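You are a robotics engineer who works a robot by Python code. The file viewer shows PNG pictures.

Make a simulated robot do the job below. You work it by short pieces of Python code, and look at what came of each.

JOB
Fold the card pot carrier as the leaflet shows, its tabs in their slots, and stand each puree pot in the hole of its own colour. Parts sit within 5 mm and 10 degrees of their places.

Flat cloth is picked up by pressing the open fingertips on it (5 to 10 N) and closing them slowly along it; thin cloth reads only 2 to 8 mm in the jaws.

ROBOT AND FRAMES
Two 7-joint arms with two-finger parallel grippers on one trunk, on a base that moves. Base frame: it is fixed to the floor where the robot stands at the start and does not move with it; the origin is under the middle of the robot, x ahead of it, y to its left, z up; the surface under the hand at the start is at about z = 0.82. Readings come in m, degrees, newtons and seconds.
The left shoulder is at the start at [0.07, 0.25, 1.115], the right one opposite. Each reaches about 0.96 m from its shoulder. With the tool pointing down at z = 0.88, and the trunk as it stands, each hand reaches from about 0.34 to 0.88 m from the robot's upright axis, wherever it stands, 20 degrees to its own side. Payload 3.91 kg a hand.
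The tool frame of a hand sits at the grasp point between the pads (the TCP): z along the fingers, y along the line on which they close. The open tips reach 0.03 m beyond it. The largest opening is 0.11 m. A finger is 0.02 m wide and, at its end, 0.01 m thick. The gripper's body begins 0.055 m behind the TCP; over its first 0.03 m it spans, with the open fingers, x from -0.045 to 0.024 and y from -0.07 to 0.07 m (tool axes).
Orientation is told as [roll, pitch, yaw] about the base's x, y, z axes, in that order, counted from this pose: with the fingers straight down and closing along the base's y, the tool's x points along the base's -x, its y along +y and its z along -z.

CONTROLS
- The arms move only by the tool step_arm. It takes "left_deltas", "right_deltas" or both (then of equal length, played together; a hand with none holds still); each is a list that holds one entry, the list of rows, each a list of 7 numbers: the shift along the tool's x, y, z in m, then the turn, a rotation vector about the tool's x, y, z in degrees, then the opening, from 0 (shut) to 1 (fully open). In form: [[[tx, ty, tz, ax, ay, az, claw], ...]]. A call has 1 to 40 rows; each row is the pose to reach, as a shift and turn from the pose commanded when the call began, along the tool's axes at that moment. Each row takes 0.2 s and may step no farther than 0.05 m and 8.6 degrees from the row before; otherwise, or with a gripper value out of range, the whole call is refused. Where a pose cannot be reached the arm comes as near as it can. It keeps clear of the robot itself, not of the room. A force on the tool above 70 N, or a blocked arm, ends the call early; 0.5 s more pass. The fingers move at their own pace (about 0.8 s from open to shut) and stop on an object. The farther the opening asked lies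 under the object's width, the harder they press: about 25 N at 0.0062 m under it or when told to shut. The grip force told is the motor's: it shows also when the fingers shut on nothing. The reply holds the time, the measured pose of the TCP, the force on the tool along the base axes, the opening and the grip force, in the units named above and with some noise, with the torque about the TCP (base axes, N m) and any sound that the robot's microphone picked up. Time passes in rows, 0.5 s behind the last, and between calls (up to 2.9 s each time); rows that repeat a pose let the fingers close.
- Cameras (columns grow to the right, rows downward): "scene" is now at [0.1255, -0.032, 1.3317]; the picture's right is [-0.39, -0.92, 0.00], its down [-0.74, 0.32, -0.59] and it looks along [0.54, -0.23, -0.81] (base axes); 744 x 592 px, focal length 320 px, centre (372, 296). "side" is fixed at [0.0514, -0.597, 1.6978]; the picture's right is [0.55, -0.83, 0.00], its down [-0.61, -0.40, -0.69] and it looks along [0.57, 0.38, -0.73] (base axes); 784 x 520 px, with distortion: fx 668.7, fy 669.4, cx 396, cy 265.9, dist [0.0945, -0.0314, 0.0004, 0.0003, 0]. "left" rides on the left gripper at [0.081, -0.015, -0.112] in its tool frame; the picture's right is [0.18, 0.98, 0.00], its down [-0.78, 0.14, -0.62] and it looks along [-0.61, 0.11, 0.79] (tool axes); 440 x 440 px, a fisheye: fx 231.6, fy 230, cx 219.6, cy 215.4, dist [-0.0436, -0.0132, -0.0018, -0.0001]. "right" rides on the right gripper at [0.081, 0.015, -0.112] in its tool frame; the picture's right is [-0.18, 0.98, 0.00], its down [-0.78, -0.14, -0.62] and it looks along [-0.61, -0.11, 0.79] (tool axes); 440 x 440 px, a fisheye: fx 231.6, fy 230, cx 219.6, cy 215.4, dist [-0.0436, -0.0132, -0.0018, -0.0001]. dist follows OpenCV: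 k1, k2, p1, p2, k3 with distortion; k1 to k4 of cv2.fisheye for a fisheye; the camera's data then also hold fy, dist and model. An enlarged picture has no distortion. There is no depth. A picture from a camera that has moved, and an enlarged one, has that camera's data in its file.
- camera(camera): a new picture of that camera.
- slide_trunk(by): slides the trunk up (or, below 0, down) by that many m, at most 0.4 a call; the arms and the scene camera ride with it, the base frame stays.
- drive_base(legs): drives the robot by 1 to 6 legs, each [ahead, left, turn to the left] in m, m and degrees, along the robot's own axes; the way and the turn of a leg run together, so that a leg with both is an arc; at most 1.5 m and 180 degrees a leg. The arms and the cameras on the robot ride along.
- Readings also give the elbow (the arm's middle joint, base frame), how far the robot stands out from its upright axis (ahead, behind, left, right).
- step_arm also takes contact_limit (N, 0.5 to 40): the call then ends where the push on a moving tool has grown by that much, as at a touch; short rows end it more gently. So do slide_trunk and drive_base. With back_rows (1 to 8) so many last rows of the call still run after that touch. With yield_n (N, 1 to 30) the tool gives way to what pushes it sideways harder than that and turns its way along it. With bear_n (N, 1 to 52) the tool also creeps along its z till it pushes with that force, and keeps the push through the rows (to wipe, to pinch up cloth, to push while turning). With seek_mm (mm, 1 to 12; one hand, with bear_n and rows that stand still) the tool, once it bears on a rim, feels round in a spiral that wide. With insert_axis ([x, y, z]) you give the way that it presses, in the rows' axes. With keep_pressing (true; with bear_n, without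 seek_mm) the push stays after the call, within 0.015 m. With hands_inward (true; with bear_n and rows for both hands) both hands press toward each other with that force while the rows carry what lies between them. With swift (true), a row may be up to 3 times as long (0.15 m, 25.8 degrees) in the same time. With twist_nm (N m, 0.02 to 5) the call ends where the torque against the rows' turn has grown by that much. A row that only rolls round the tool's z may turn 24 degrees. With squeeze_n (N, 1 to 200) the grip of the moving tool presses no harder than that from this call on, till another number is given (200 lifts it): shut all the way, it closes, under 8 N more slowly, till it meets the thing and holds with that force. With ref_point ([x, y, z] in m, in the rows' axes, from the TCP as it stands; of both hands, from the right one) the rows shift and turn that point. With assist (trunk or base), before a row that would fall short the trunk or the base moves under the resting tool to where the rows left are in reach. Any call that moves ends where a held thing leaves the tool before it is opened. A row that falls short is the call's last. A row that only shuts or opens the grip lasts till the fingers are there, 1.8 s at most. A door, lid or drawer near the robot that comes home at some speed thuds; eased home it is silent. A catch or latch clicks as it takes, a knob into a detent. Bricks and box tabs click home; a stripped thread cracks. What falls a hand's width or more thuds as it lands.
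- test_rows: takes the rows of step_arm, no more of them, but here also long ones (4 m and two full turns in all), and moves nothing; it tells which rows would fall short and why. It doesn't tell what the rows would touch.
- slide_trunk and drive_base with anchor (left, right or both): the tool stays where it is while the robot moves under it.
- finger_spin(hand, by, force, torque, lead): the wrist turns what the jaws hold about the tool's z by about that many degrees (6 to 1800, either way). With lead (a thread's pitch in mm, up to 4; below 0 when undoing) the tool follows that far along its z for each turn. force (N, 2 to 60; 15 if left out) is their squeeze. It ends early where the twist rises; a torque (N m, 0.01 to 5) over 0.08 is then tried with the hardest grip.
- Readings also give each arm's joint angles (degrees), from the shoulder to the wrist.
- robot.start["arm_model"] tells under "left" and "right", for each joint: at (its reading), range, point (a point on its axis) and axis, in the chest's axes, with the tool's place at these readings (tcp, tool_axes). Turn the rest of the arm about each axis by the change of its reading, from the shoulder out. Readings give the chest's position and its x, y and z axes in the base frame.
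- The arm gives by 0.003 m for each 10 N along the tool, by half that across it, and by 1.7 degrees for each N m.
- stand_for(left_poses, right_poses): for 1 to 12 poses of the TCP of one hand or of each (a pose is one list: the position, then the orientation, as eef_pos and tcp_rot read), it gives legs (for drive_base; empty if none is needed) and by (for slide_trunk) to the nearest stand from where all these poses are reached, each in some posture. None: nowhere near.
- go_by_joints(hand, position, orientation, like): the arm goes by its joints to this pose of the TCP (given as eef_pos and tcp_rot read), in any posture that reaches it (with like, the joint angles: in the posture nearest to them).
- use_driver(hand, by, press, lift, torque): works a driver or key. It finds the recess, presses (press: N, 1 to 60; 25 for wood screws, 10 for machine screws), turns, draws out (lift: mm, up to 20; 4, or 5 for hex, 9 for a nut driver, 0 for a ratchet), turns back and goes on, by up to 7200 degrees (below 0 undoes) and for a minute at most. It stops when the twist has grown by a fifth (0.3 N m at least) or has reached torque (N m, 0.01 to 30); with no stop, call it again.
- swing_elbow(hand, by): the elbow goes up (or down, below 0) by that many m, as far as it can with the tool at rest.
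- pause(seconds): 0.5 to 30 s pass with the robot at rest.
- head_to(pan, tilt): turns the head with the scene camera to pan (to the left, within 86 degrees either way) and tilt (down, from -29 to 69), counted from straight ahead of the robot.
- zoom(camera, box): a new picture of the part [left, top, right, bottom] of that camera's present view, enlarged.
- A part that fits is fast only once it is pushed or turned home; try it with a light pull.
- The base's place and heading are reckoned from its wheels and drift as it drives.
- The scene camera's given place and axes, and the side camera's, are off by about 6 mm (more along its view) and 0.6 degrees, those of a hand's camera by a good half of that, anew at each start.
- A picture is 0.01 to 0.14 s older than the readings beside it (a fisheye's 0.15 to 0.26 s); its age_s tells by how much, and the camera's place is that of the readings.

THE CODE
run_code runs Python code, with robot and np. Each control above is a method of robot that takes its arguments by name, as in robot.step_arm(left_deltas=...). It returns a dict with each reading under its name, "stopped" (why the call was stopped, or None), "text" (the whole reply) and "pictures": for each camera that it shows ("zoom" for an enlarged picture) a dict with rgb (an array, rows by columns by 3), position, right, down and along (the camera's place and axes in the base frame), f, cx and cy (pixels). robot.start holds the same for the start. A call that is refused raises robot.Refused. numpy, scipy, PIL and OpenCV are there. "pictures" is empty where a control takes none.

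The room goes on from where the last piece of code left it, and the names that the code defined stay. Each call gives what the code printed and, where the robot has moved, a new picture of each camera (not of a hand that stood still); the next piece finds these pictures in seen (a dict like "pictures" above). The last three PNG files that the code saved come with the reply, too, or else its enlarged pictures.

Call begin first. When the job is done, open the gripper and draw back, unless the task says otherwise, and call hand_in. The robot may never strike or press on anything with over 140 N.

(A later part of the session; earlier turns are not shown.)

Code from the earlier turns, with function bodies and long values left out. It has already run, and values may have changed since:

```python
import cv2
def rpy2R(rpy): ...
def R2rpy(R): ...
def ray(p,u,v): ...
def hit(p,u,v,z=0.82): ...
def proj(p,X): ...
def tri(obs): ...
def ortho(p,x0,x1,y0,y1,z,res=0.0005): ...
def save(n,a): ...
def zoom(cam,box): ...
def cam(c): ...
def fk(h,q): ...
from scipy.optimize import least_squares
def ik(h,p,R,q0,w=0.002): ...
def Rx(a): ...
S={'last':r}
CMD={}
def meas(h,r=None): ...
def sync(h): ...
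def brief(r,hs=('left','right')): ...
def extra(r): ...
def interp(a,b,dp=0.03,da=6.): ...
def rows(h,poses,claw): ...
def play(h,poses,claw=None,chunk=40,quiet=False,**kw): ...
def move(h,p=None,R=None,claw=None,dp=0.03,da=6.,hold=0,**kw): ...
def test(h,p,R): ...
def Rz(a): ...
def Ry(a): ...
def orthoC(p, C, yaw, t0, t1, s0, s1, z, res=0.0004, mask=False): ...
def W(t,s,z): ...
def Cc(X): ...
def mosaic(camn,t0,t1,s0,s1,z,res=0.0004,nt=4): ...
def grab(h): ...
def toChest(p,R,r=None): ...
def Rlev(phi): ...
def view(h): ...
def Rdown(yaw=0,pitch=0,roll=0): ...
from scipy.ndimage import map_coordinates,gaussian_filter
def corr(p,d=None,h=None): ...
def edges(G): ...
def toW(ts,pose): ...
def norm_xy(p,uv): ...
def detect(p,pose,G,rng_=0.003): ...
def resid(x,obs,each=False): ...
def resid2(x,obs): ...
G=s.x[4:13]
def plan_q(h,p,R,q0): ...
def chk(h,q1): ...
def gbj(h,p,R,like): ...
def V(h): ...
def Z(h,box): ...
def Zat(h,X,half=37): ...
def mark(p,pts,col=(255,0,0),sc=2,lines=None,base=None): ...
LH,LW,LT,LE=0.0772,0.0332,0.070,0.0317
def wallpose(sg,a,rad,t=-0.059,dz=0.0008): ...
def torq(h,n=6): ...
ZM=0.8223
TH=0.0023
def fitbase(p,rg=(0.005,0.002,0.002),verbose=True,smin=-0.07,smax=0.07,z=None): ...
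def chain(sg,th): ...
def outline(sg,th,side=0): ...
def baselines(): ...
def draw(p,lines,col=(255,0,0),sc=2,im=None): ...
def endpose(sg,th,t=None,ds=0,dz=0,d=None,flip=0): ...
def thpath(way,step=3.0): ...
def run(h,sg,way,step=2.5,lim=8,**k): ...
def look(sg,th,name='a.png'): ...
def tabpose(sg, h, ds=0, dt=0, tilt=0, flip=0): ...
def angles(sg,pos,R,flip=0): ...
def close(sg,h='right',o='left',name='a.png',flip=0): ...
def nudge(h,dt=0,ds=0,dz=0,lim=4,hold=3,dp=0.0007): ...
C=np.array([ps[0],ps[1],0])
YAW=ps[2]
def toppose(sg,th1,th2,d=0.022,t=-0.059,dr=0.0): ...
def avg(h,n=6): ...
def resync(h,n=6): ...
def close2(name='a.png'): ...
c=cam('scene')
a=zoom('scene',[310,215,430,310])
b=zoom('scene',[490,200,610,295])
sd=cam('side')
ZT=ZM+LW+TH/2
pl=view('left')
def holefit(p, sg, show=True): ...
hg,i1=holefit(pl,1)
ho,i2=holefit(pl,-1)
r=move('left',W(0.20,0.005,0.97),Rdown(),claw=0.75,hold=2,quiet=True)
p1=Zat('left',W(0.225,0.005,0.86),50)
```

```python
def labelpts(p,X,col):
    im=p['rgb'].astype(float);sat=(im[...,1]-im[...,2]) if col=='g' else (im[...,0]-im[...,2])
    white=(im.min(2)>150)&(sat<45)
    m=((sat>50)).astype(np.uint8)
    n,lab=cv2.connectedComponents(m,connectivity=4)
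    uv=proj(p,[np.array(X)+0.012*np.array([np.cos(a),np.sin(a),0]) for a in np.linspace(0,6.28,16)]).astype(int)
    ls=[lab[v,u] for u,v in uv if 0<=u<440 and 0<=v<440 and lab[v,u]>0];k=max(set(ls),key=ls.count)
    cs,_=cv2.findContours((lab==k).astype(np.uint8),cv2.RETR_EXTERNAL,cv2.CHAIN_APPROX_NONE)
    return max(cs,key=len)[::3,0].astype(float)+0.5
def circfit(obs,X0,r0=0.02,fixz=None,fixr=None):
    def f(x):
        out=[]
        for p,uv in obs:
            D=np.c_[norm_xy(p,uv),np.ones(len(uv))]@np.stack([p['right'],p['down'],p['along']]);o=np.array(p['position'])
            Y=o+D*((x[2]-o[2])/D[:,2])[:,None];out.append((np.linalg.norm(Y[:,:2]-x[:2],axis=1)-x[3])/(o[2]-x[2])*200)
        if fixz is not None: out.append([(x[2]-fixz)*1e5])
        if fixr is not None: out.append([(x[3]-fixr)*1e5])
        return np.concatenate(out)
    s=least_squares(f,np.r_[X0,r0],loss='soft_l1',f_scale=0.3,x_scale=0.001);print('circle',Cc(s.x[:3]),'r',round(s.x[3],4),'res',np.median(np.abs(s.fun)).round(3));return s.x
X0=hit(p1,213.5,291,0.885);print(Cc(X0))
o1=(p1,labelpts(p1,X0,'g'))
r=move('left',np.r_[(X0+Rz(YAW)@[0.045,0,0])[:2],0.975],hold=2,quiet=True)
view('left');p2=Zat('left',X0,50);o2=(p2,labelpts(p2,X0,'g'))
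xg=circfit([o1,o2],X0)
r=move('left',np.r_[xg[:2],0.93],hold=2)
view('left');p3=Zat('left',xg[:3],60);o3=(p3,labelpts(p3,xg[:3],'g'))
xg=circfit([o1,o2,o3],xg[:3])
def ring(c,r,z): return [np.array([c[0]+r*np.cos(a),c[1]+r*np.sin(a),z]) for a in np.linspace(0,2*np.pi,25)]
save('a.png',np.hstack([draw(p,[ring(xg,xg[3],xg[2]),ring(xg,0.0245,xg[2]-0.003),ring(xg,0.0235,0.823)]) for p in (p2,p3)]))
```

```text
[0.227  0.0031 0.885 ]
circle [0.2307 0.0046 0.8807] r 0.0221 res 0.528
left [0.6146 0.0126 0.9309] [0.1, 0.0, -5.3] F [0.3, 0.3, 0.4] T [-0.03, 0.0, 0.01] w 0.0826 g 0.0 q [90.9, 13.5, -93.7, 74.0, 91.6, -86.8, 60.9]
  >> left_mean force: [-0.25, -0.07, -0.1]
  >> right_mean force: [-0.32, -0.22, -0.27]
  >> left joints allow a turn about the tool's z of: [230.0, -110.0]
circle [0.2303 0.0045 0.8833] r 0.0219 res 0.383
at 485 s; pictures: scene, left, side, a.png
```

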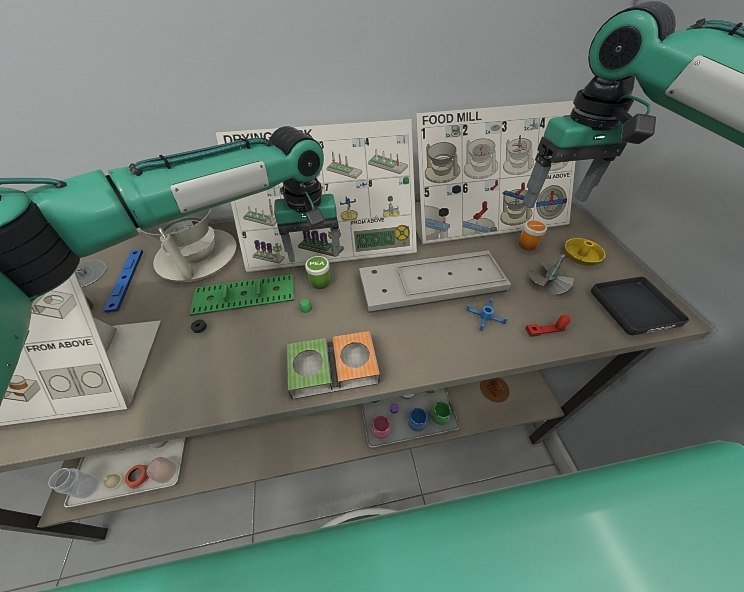

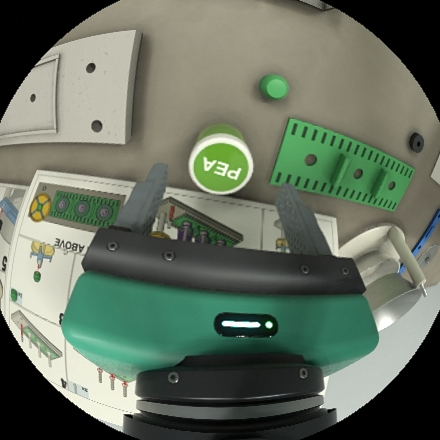

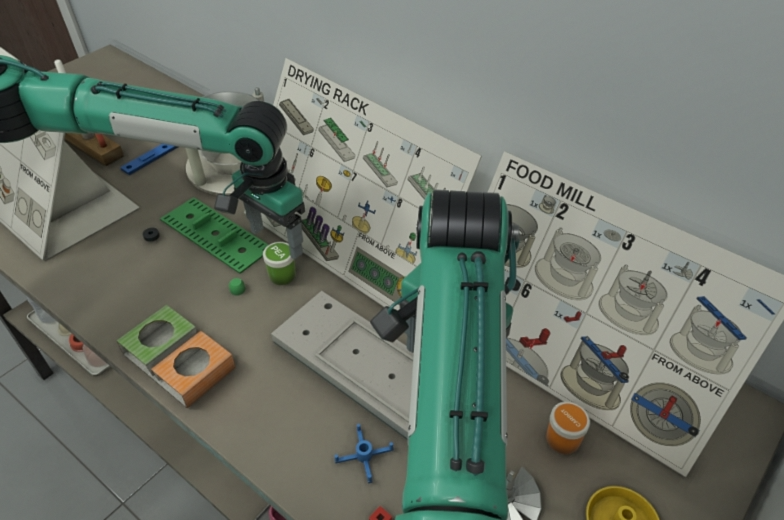

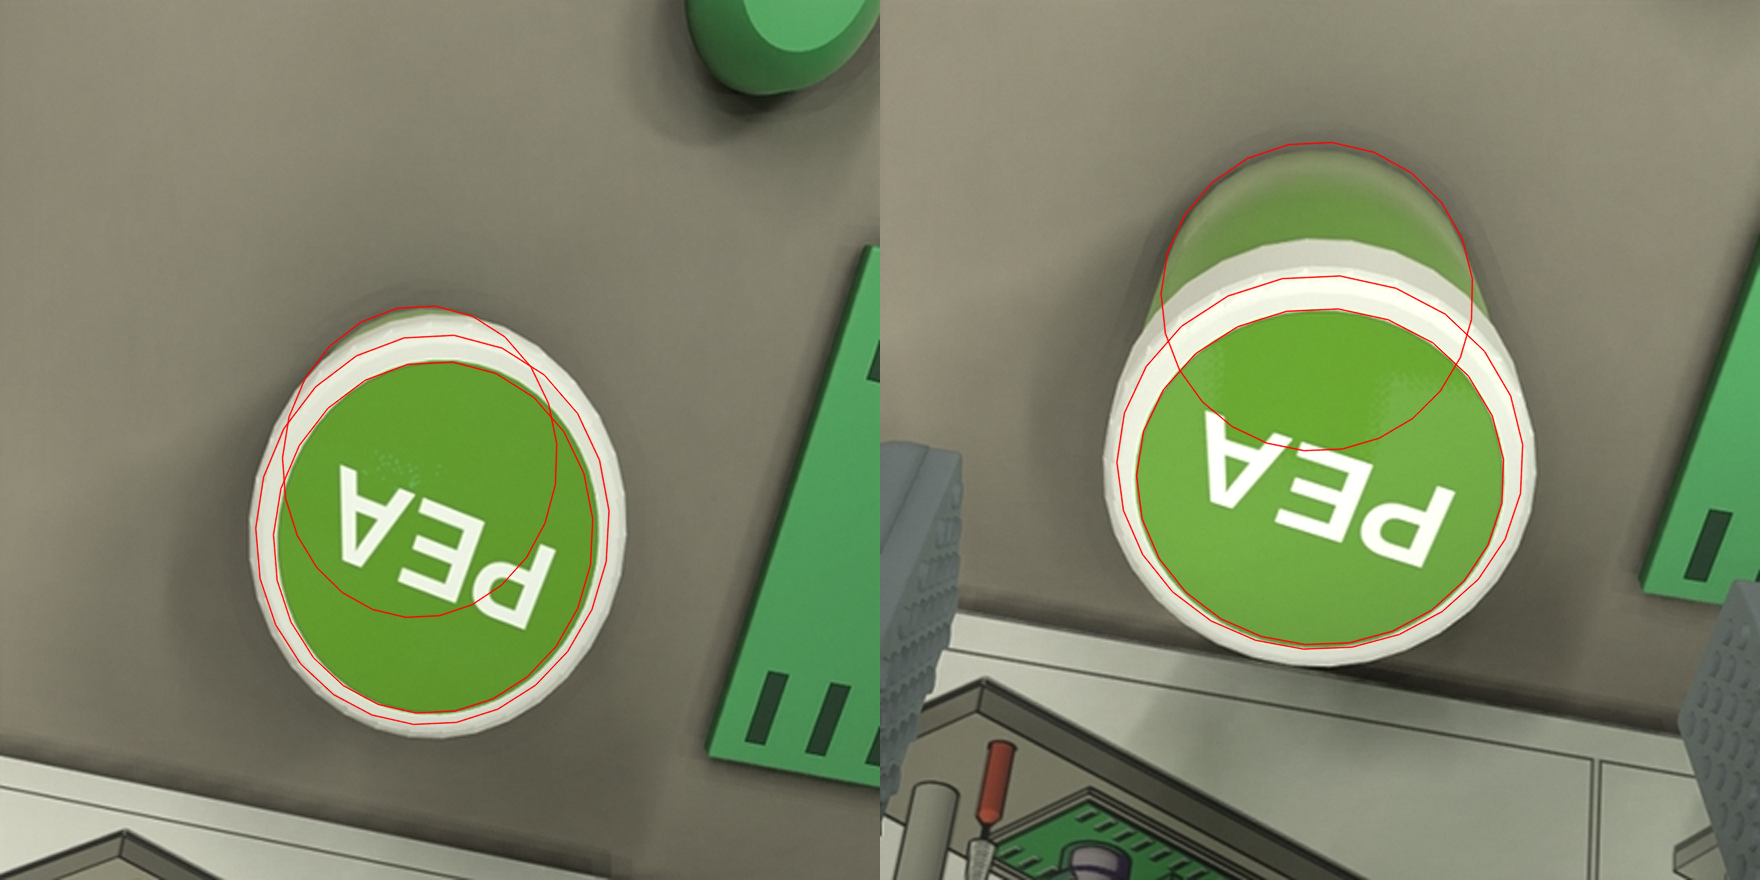

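```python
r=move('left',np.r_[xg[:2],0.8915],claw=0.68,dp=0.005,contact_limit=3,hold=2)
assert not r['stopped']
r=move('left',claw=0.0,hold=8,squeeze_n=18)
assert r['left_width']>0.045
ZG=avg('left',2)[0][2]
r=move('left',CMD['left'][0]+[0,0,0.075],dp=0.01,hold=3)
pl=view('left');p4=Zat('left',meas('left')[0]+[0,0,-0.008],60)
pt,Rt=pl['tcp']
x4=circfit([(p4,labelpts(p4,pt+[0,0,-0.008],'g'))],pt+[0,0,-0.008],fixr=0.0219)
print('in hand',Rt.T@(x4[:3]-meas('left')[0]))
save('a.png',draw(p4,[ring(x4,x4[3],x4[2])]))
```

```text
left [0.6149 0.0126 0.8922] [0.4, 0.1, -5.4] F [-0.3, 0.1, 0.8] T [0.01, 0.0, -0.03] w 0.0744 g 0.0 q [87.8, 13.2, -94.7, 73.4, 89.1, -84.4, 60.7]
  >> left_mean force: [-0.06, 0.14, -0.02]
  >> right_mean force: [0.0, 0.36, -0.54]
  >> left joints allow a turn about the tool's z of: [230.0, -110.0]
left [0.615  0.0127 0.8921] [0.1, -0.1, -5.0] F [0.0, 0.2, 0.1] T [0.04, 0.01, -0.03] w 0.0504 g 15.3 q [87.7, 13.3, -94.6, 73.4, 89.0, -84.4, 61.0]
  >> left_mean force: [-0.26, 0.06, 0.0]
  >> right_mean force: [0.03, -0.1, -0.17]
  >> left joints allow a turn about the tool's z of: [230.0, -110.0]
left [0.6136 0.0108 0.9665] [0.1, 0.0, -5.0] F [-0.7, 0.0, -1.3] T [0.03, -0.04, -0.03] w 0.0504 g 15.1 q [93.3, 13.6, -91.7, 74.0, 93.1, -89.9, 61.2]
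  >> left_mean force: [-0.08, -0.13, -0.67]
  >> right_mean force: [0.14, -0.01, 0.33]
  >> left joints allow a turn about the tool's z of: [230.0, -110.0]
circle [0.2298 0.0069 0.9562] r 0.0219 res 0.101
in hand [0.0012 0.0024 0.0102]
at 494 s; pictures: scene, left, side, a.png
```

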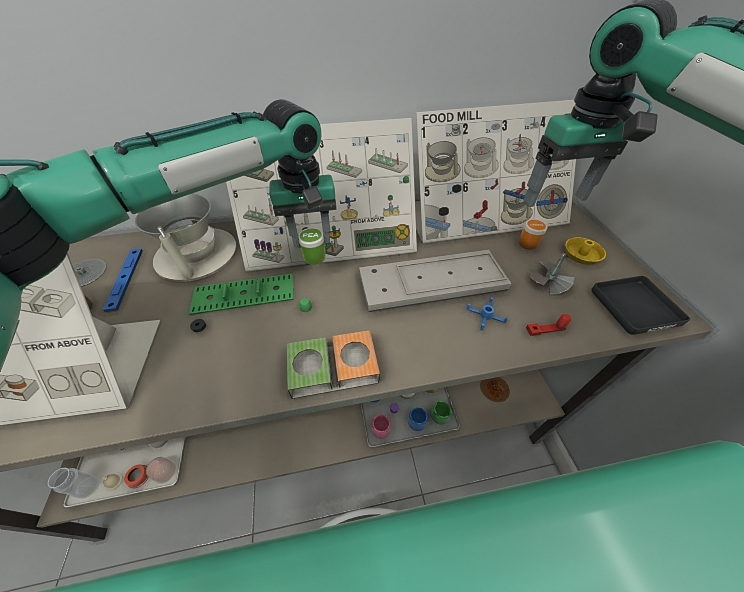

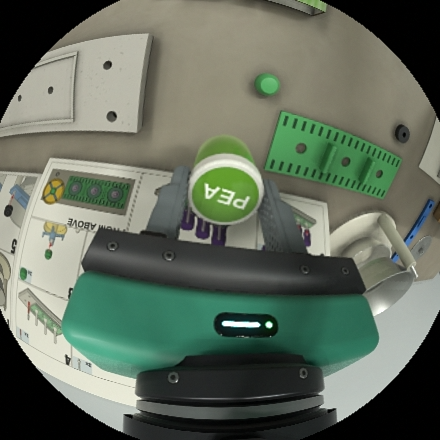

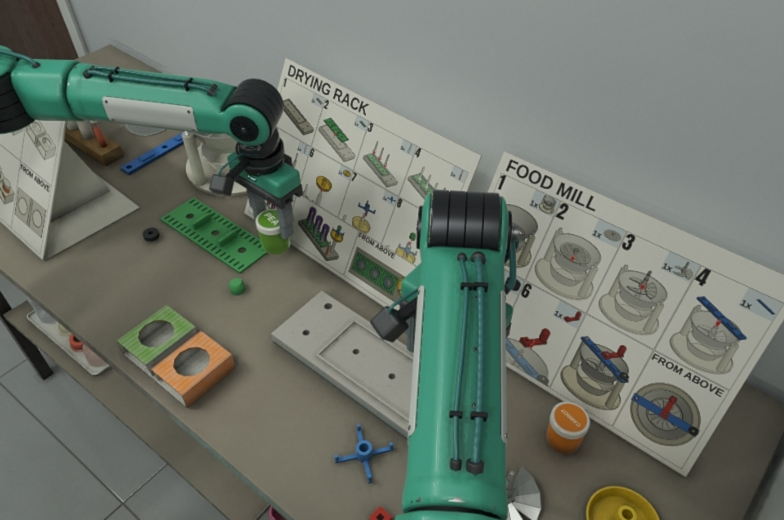

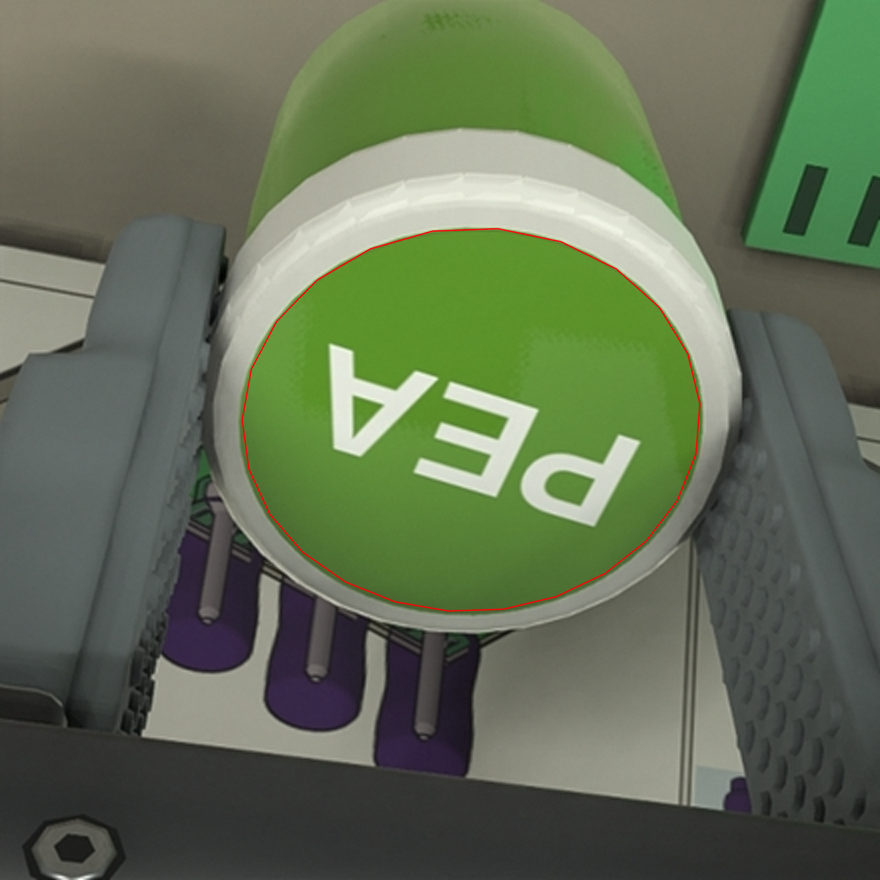

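```python
off=Rdown()@np.array([0.0012,0.0024,0])
r=move('left',np.r_[(hg-off)[:2],0.967],Rdown(),dp=0.02,quiet=True)
r=move('left',np.r_[(hg-off)[:2],0.935],dp=0.006,contact_limit=3,hold=2)
DH=hg-ho
def align(h,col,ref,name='a.png'):
    pl=view(h);q=corr(pl);pt=pl['tcp'][0]
    z=Zat(h,pt+[0,0,-0.010],60)
    for k in ('position','right','down','along'): z[k]=q[k]
    x=circfit([(z,labelpts(z,pt+[0,0,-0.010],col))],pt+[0,0,-0.01],fixr=0.0219)
    hh,im=holefit(pl,ref);tgt=hh-ref*DH
    d=Rz(YAW).T@(tgt-x[:3]);print('to go t,s',d[:2]*1000,'lid z rel',x[2]-pt[2])
    z2=Zat(h,np.r_[x[:2],ZT]+Rz(YAW)@[-0.012,0,0],45)
    for k in ('position','right','down','along'): z2[k]=q[k]
    hole=[tgt+Rz(YAW)@np.array([0.0269*np.cos(k),0.0269*np.sin(k),0]) for k in np.radians(np.arange(0,361,30))]
    save(name,np.hstack([cv2.resize(z2['rgb'],None,fx=2,fy=2,interpolation=cv2.INTER_CUBIC),draw(z2,[hole,ring(x,0.0245,x[2]-0.057)])]))
    return d
d=align('left','g',-1)
z=Zat('scene',hg+[0,0,0.02],50);save('b.png',z['rgb'])
```

```text
left [0.3904 0.0666 0.9339] [0.1, -0.1, -5.0] F [-0.1, -0.5, -0.9] T [0.0, 0.0, -0.01] w 0.0504 g 16.1 q [92.3, 27.1, -93.3, 120.3, 90.4, -87.1, 93.8]
  >> left_mean force: [-0.12, -0.1, -1.21]
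  >> right_mean force: [0.21, 0.0, 0.17]
  >> left joints allow a turn about the tool's z of: [260.0, -80.0]
circle [0.0028 0.0429 0.9229] r 0.0219 res 0.331
hole -1 t,s 1.59 -43.68 apothem 26.06 n 36 res 0.14
to go t,s [-1.0303 -1.3772] lid z rel -0.01097780538764026
at 499 s; pictures: scene, left, side, a.png, b.png
```

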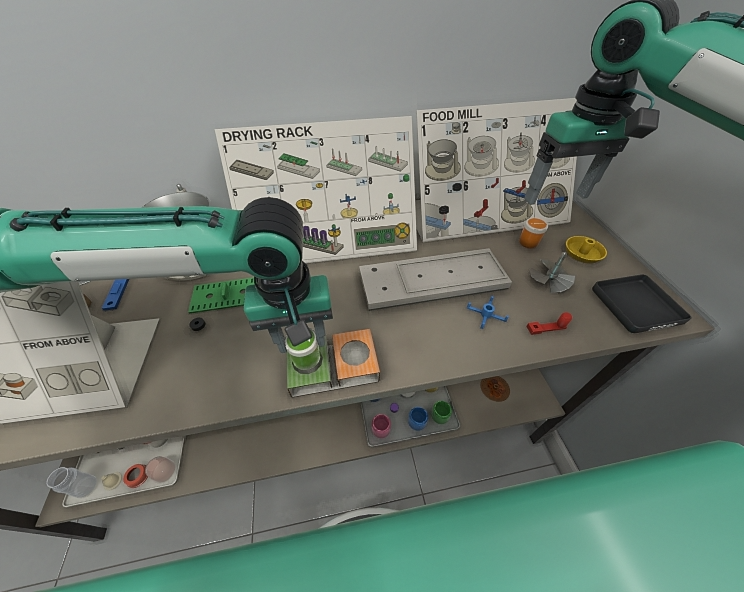

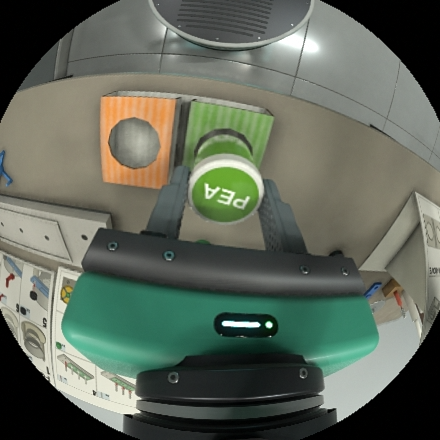

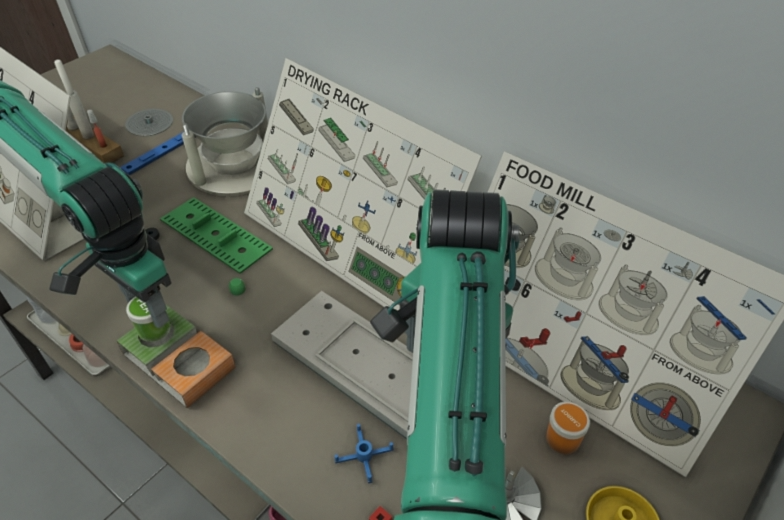

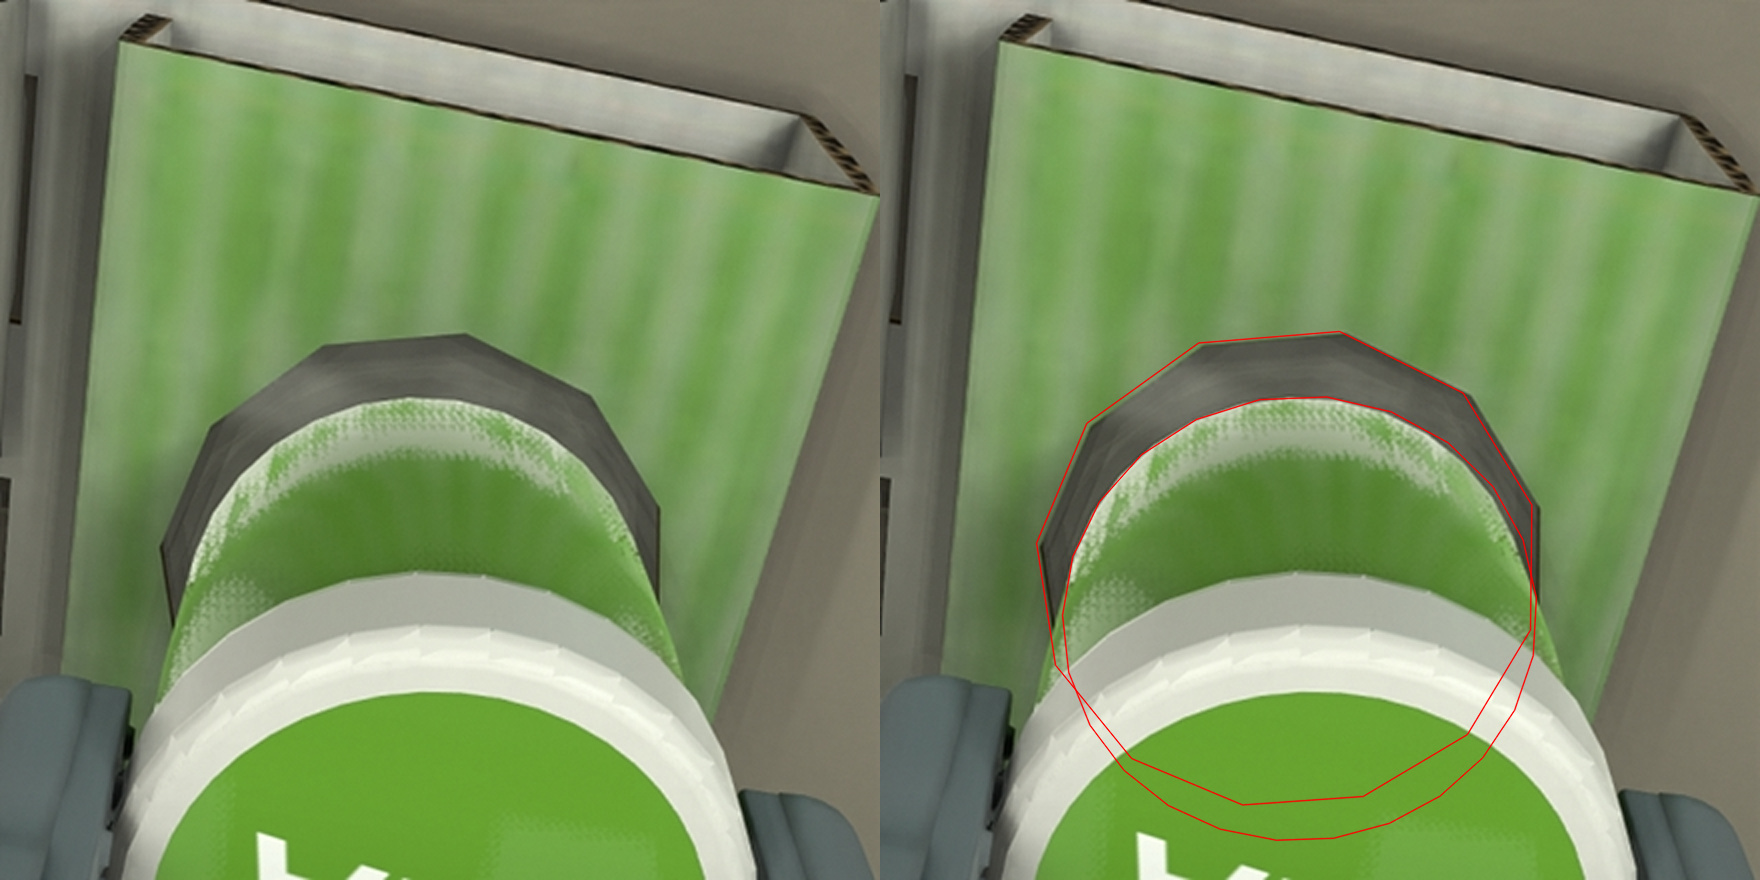

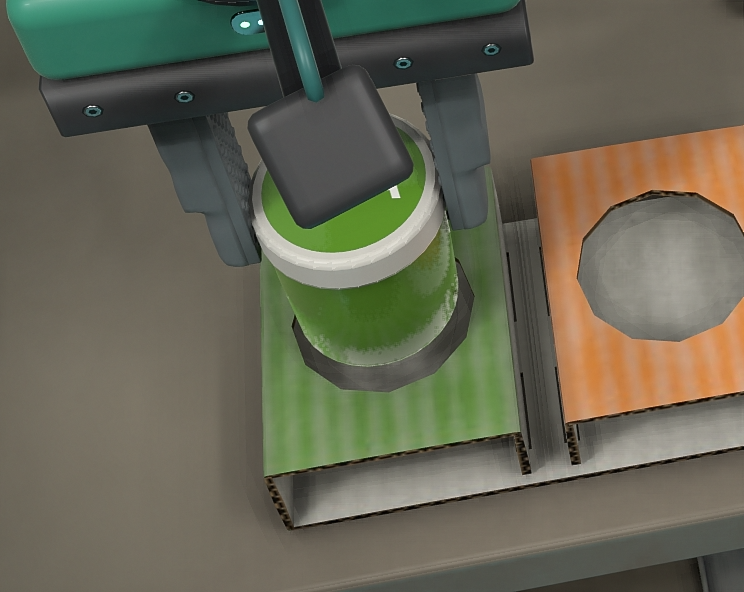

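```python
r=nudge('left',dt=-0.9,ds=-1.0,dz=-4,lim=3,dp=0.001)
d=align('left','g',-1,'b.png')
r=nudge('left',dt=d[0]*700,ds=d[1]*700,lim=3,hold=1)
r=move('left',np.r_[CMD['left'][0][:2],0.889],dp=0.0015,contact_limit=2.5)
print(ZG)
z=Zat('scene',hg+[0,0,0.02],50);save('a.png',z['rgb'])
```

```text
left [0.3893 0.0652 0.9302] [0.1, -0.1, -5.0] F [-0.7, 0.7, -0.6] T [0.02, -0.01, -0.01] w 0.0504 g 15.1 q [92.0, 27.0, -93.6, 120.3, 89.9, -86.9, 94.0]
  >> left_mean force: [-0.09, 0.72, -0.9]
  >> right_mean force: [0.09, -0.38, 0.26]
  >> left joints allow a turn about the tool's z of: [260.0, -80.0]
circle [0.0018 0.0416 0.9218] r 0.0219 res 0.201
hole -1 t,s 2.02 -44.32 apothem 26.22 n 36 res 0.24
to go t,s [ 0.355  -0.7758] lid z rel -0.008482918619015511
left [0.3898 0.0666 0.9306] [0.1, -0.1, -5.0] F [1.1, 0.0, -1.2] T [-0.01, 0.01, 0.0] w 0.0504 g 14.3 q [92.0, 26.9, -93.5, 120.2, 89.9, -86.9, 94.0]
  >> left joints allow a turn about the tool's z of: [260.0, -80.0]
left [0.389  0.0669 0.894 ] [0.1, -0.1, -5.0] F [0.0, -0.2, -0.7] T [0.0, 0.03, -0.02] w 0.0504 g 14.7 q [88.7, 26.8, -96.0, 119.8, 85.4, -84.9, 94.0]
STOPPED stopped in row 27 (left hand): the force on the tool changed by as much as was asked; the commanded pose now lies on the row's line, as far along as the tool got
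  >> left joints allow a turn about the tool's z of: [260.0, -80.0]
  >> stopped in row 27 (left hand): the force on the tool changed by as much as was asked; the commanded pose now lies on the row's line, as far along as the tool got
0.8921
at 508 s; pictures: scene, left, side, b.png, a.png
```

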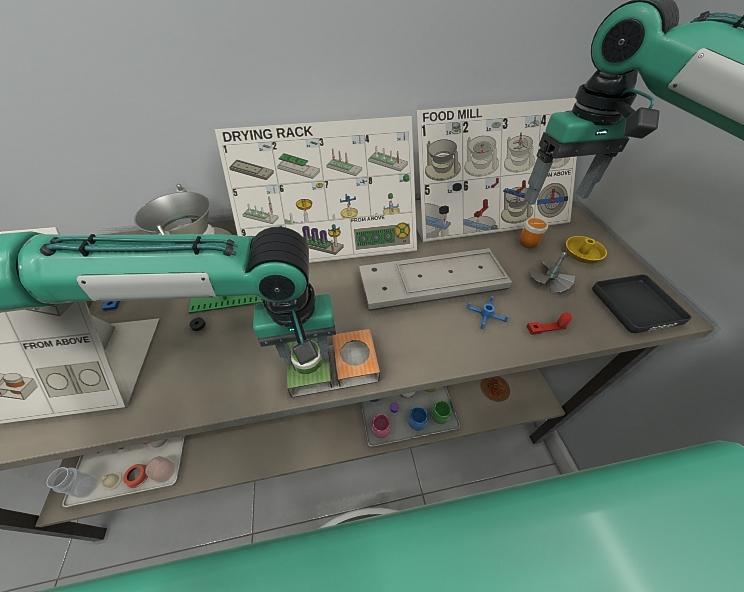

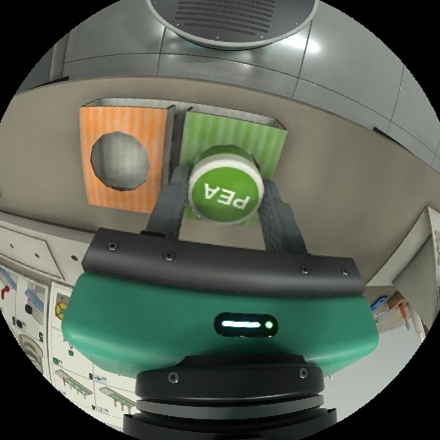

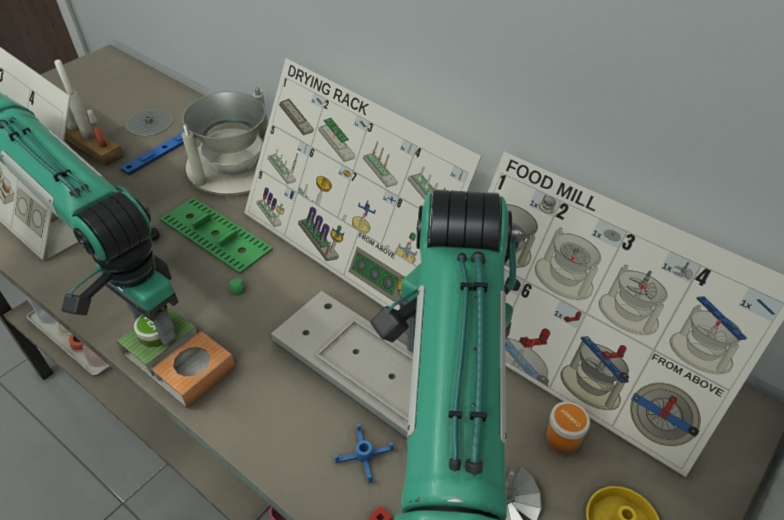

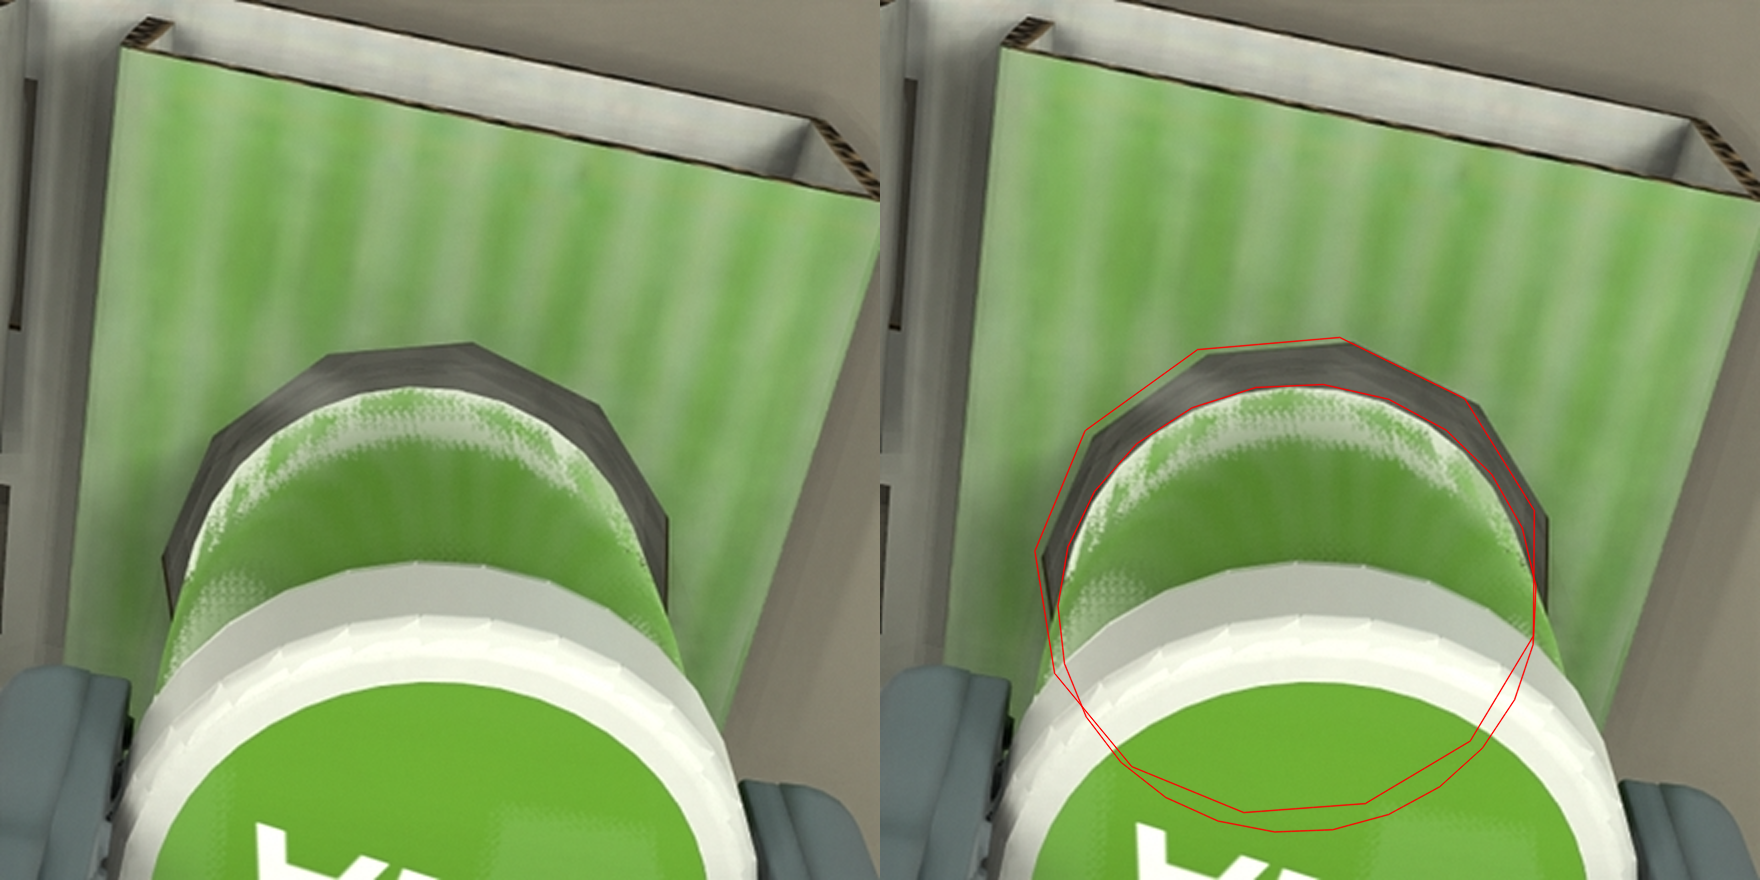

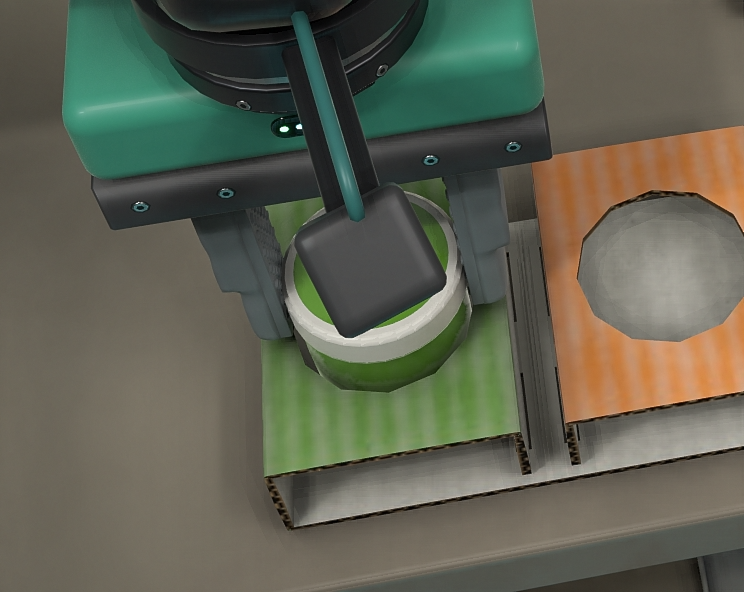

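```python
r=nudge('left',dz=-0.3,hold=2,lim=5)
r=move('left',claw=0.62,hold=5,quiet=True)
r=move('left',CMD['left'][0]+[0,0,0.07],dp=0.008,contact_limit=3,quiet=True)
r=move('left',W(-0.02,0.16,1.08),Rdown(),quiet=True);print(r['left_elbow'])
resync('right',2)
r=move('right',W(0.225,-0.525,0.99),Rdown(),claw=0.75,hold=2);print(r['right_elbow'],r['stands out'])
view('right');X0=W(0.255,-0.529,0.883);p1=Zat('right',X0,50)
save('a.png',draw(p1,[ring(X0,0.0219,0.883)]))
```

```text
left [0.3889 0.0668 0.894 ] [0.1, -0.1, -5.0] F [-0.2, -0.7, -0.7] T [0.02, 0.01, 0.02] w 0.0504 g 14.9 q [88.7, 26.8, -96.0, 119.8, 85.4, -84.9, 94.0]
  >> left_mean force: [0.18, -0.04, -0.77]
  >> right_mean force: [-0.17, -0.47, -0.11]
  >> left joints allow a turn about the tool's z of: [260.0, -80.0]
[0.3522, 0.5533, 1.2056]
resync [-0.7766 -0.4026  0.2   ] [ 0.1    0.1   -0.002]
right [ 0.5582 -0.5154  0.9906] [0.1, -0.2, -5.2] F [0.2, 0.3, 1.4] T [-0.03, -0.02, 0.03] w 0.082 g 0.0 q [98.9, 58.1, -96.2, 70.8, 93.9, -92.5, 11.8]
  >> left_mean force: [0.32, -0.32, 0.03]
  >> right_mean force: [0.07, -0.46, -0.17]
  >> right joints allow a turn about the tool's z of: [160.0, -180.0]
[0.1863, -0.5348, 1.1646] [0.712, 0.29, 0.594, 0.651]
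at 519 s; pictures: scene, right, left, side, a.png
```

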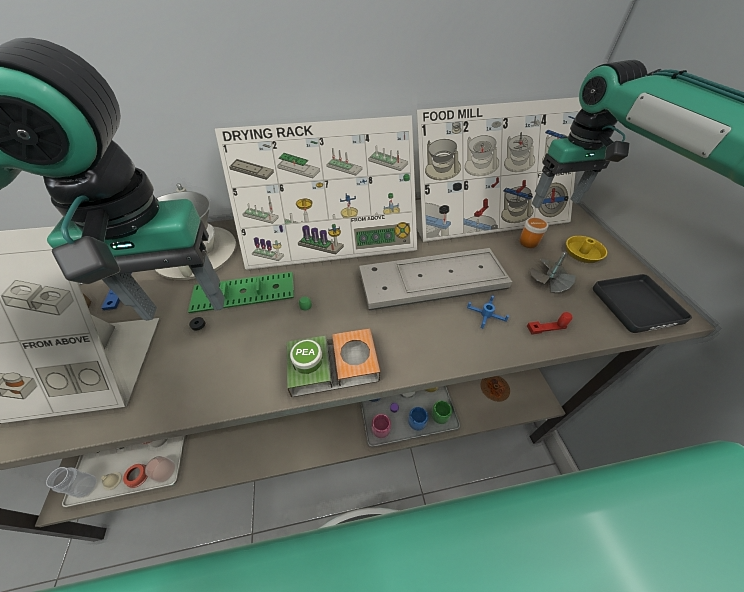

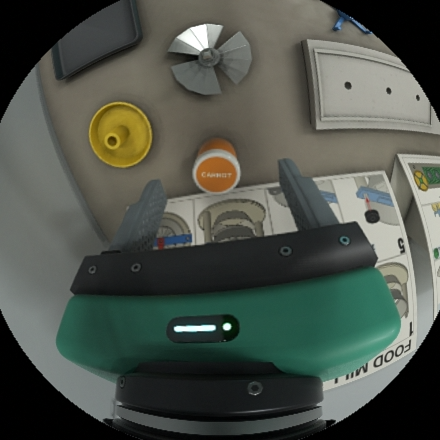

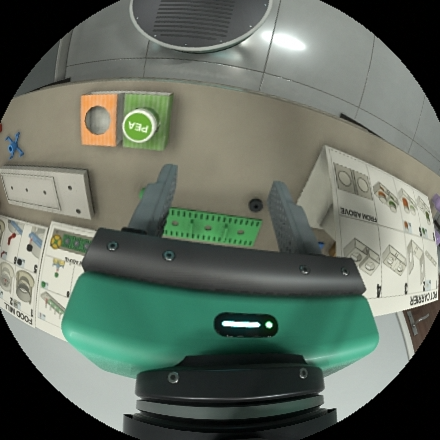

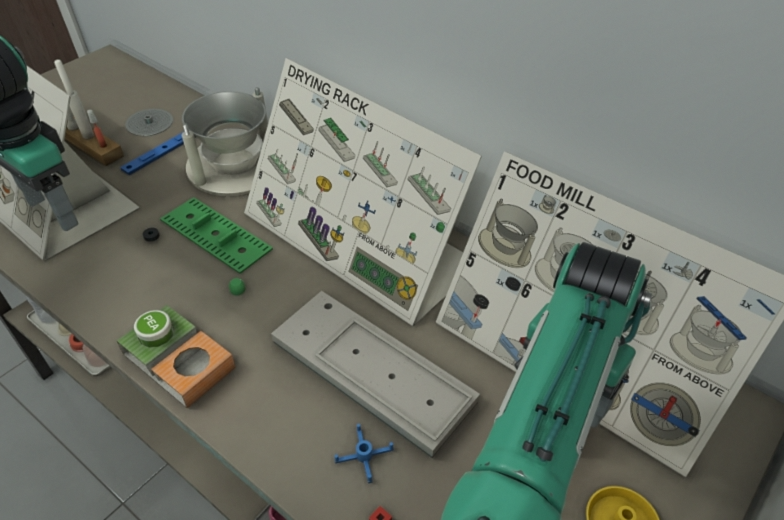

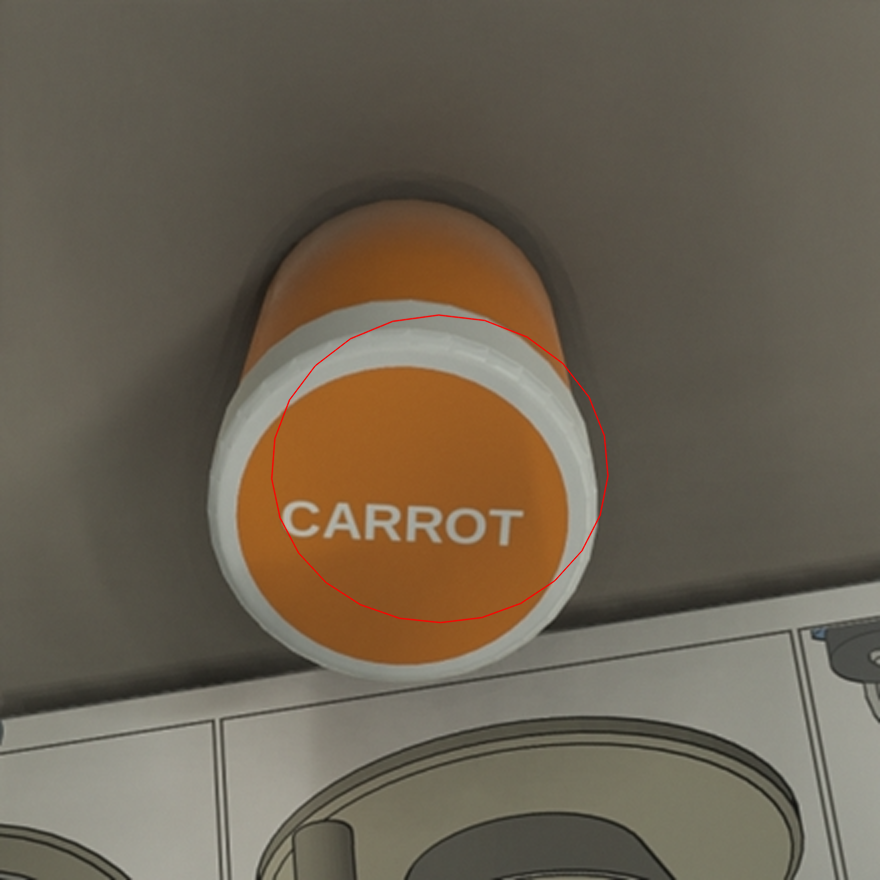

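```python
X0=hit(p1,201,258,0.883);o1=(p1,labelpts(p1,X0,'o'))
xo=circfit([o1],X0,fixz=0.883)
r=move('right',np.r_[xo[:2],0.93],dp=0.015,hold=2,quiet=True)
view('right');p3=Zat('right',xo[:3],60);o3=(p3,labelpts(p3,xo[:3],'o'))
xo=circfit([o1,o3],xo[:3],fixr=0.0219)
save('b.png',draw(p3,[ring(xo,xo[3],xo[2])]))
assert abs(xo[2]-0.883)<0.005
r=move('right',np.r_[xo[:2],0.8915],claw=0.68,dp=0.005,contact_limit=3,hold=2)
assert not r['stopped']
r=move('right',claw=0.0,hold=8,squeeze_n=18)
assert r['right_width']>0.045
ZG=avg('right',2)[0][2]
r=move('right',CMD['right'][0]+[0,0,0.13],dp=0.012,hold=3)
pr=view('right');pt,Rt=pr['tcp'];p4=Zat('right',pt+[0,0,-0.008],60)
x4=circfit([(p4,labelpts(p4,pt+[0,0,-0.008],'o'))],pt+[0,0,-0.008],fixr=0.0219)
inh=Rt.T@(x4[:3]-pt);print('in hand',inh)
save('a.png',draw(p4,[ring(x4,x4[3],x4[2])]))
```

```text
circle [ 0.2608 -0.535   0.883 ] r 0.0219 res 0.056
circle [ 0.2607 -0.5352  0.883 ] r 0.0219 res 0.091
right [ 0.5938 -0.5301  0.8913] [0.2, -0.1, -5.2] F [0.5, -0.8, -0.4] T [0.0, 0.02, -0.01] w 0.0752 g 0.0 q [88.5, 52.2, -95.2, 59.4, 92.5, -83.7, 6.4]
  >> left_mean force: [-0.12, 0.28, 0.06]
  >> right_mean force: [0.26, -0.47, -0.25]
  >> right joints allow a turn about the tool's z of: [160.0, -170.0]
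right [ 0.5938 -0.5299  0.8914] [0.2, 0.1, -5.1] F [0.9, 0.0, 0.7] T [0.06, -0.01, 0.01] w 0.0505 g 17.2 q [88.5, 52.1, -95.2, 59.2, 92.6, -84.0, 6.3]
  >> left_mean force: [-0.03, 0.03, -0.01]
  >> right_mean force: [-0.02, 0.31, 0.76]
  >> right joints allow a turn about the tool's z of: [160.0, -170.0]
right [ 0.5934 -0.5298  1.0223] [0.1, 0.2, -5.1] F [-0.3, -0.6, -0.6] T [0.0, -0.03, -0.02] w 0.0505 g 16.7 q [99.1, 51.7, -93.5, 58.6, 92.9, -95.9, 6.2]
  >> left_mean force: [0.03, 0.33, -0.04]
  >> right_mean force: [-0.33, -0.12, -0.77]
  >> right joints allow a turn about the tool's z of: [160.0, -170.0]
circle [ 0.2613 -0.5342  1.0092] r 0.0219 res 0.393
in hand [-0.0015  0.0015  0.0129]
at 532 s; pictures: scene, right, side, b.png, a.png
```

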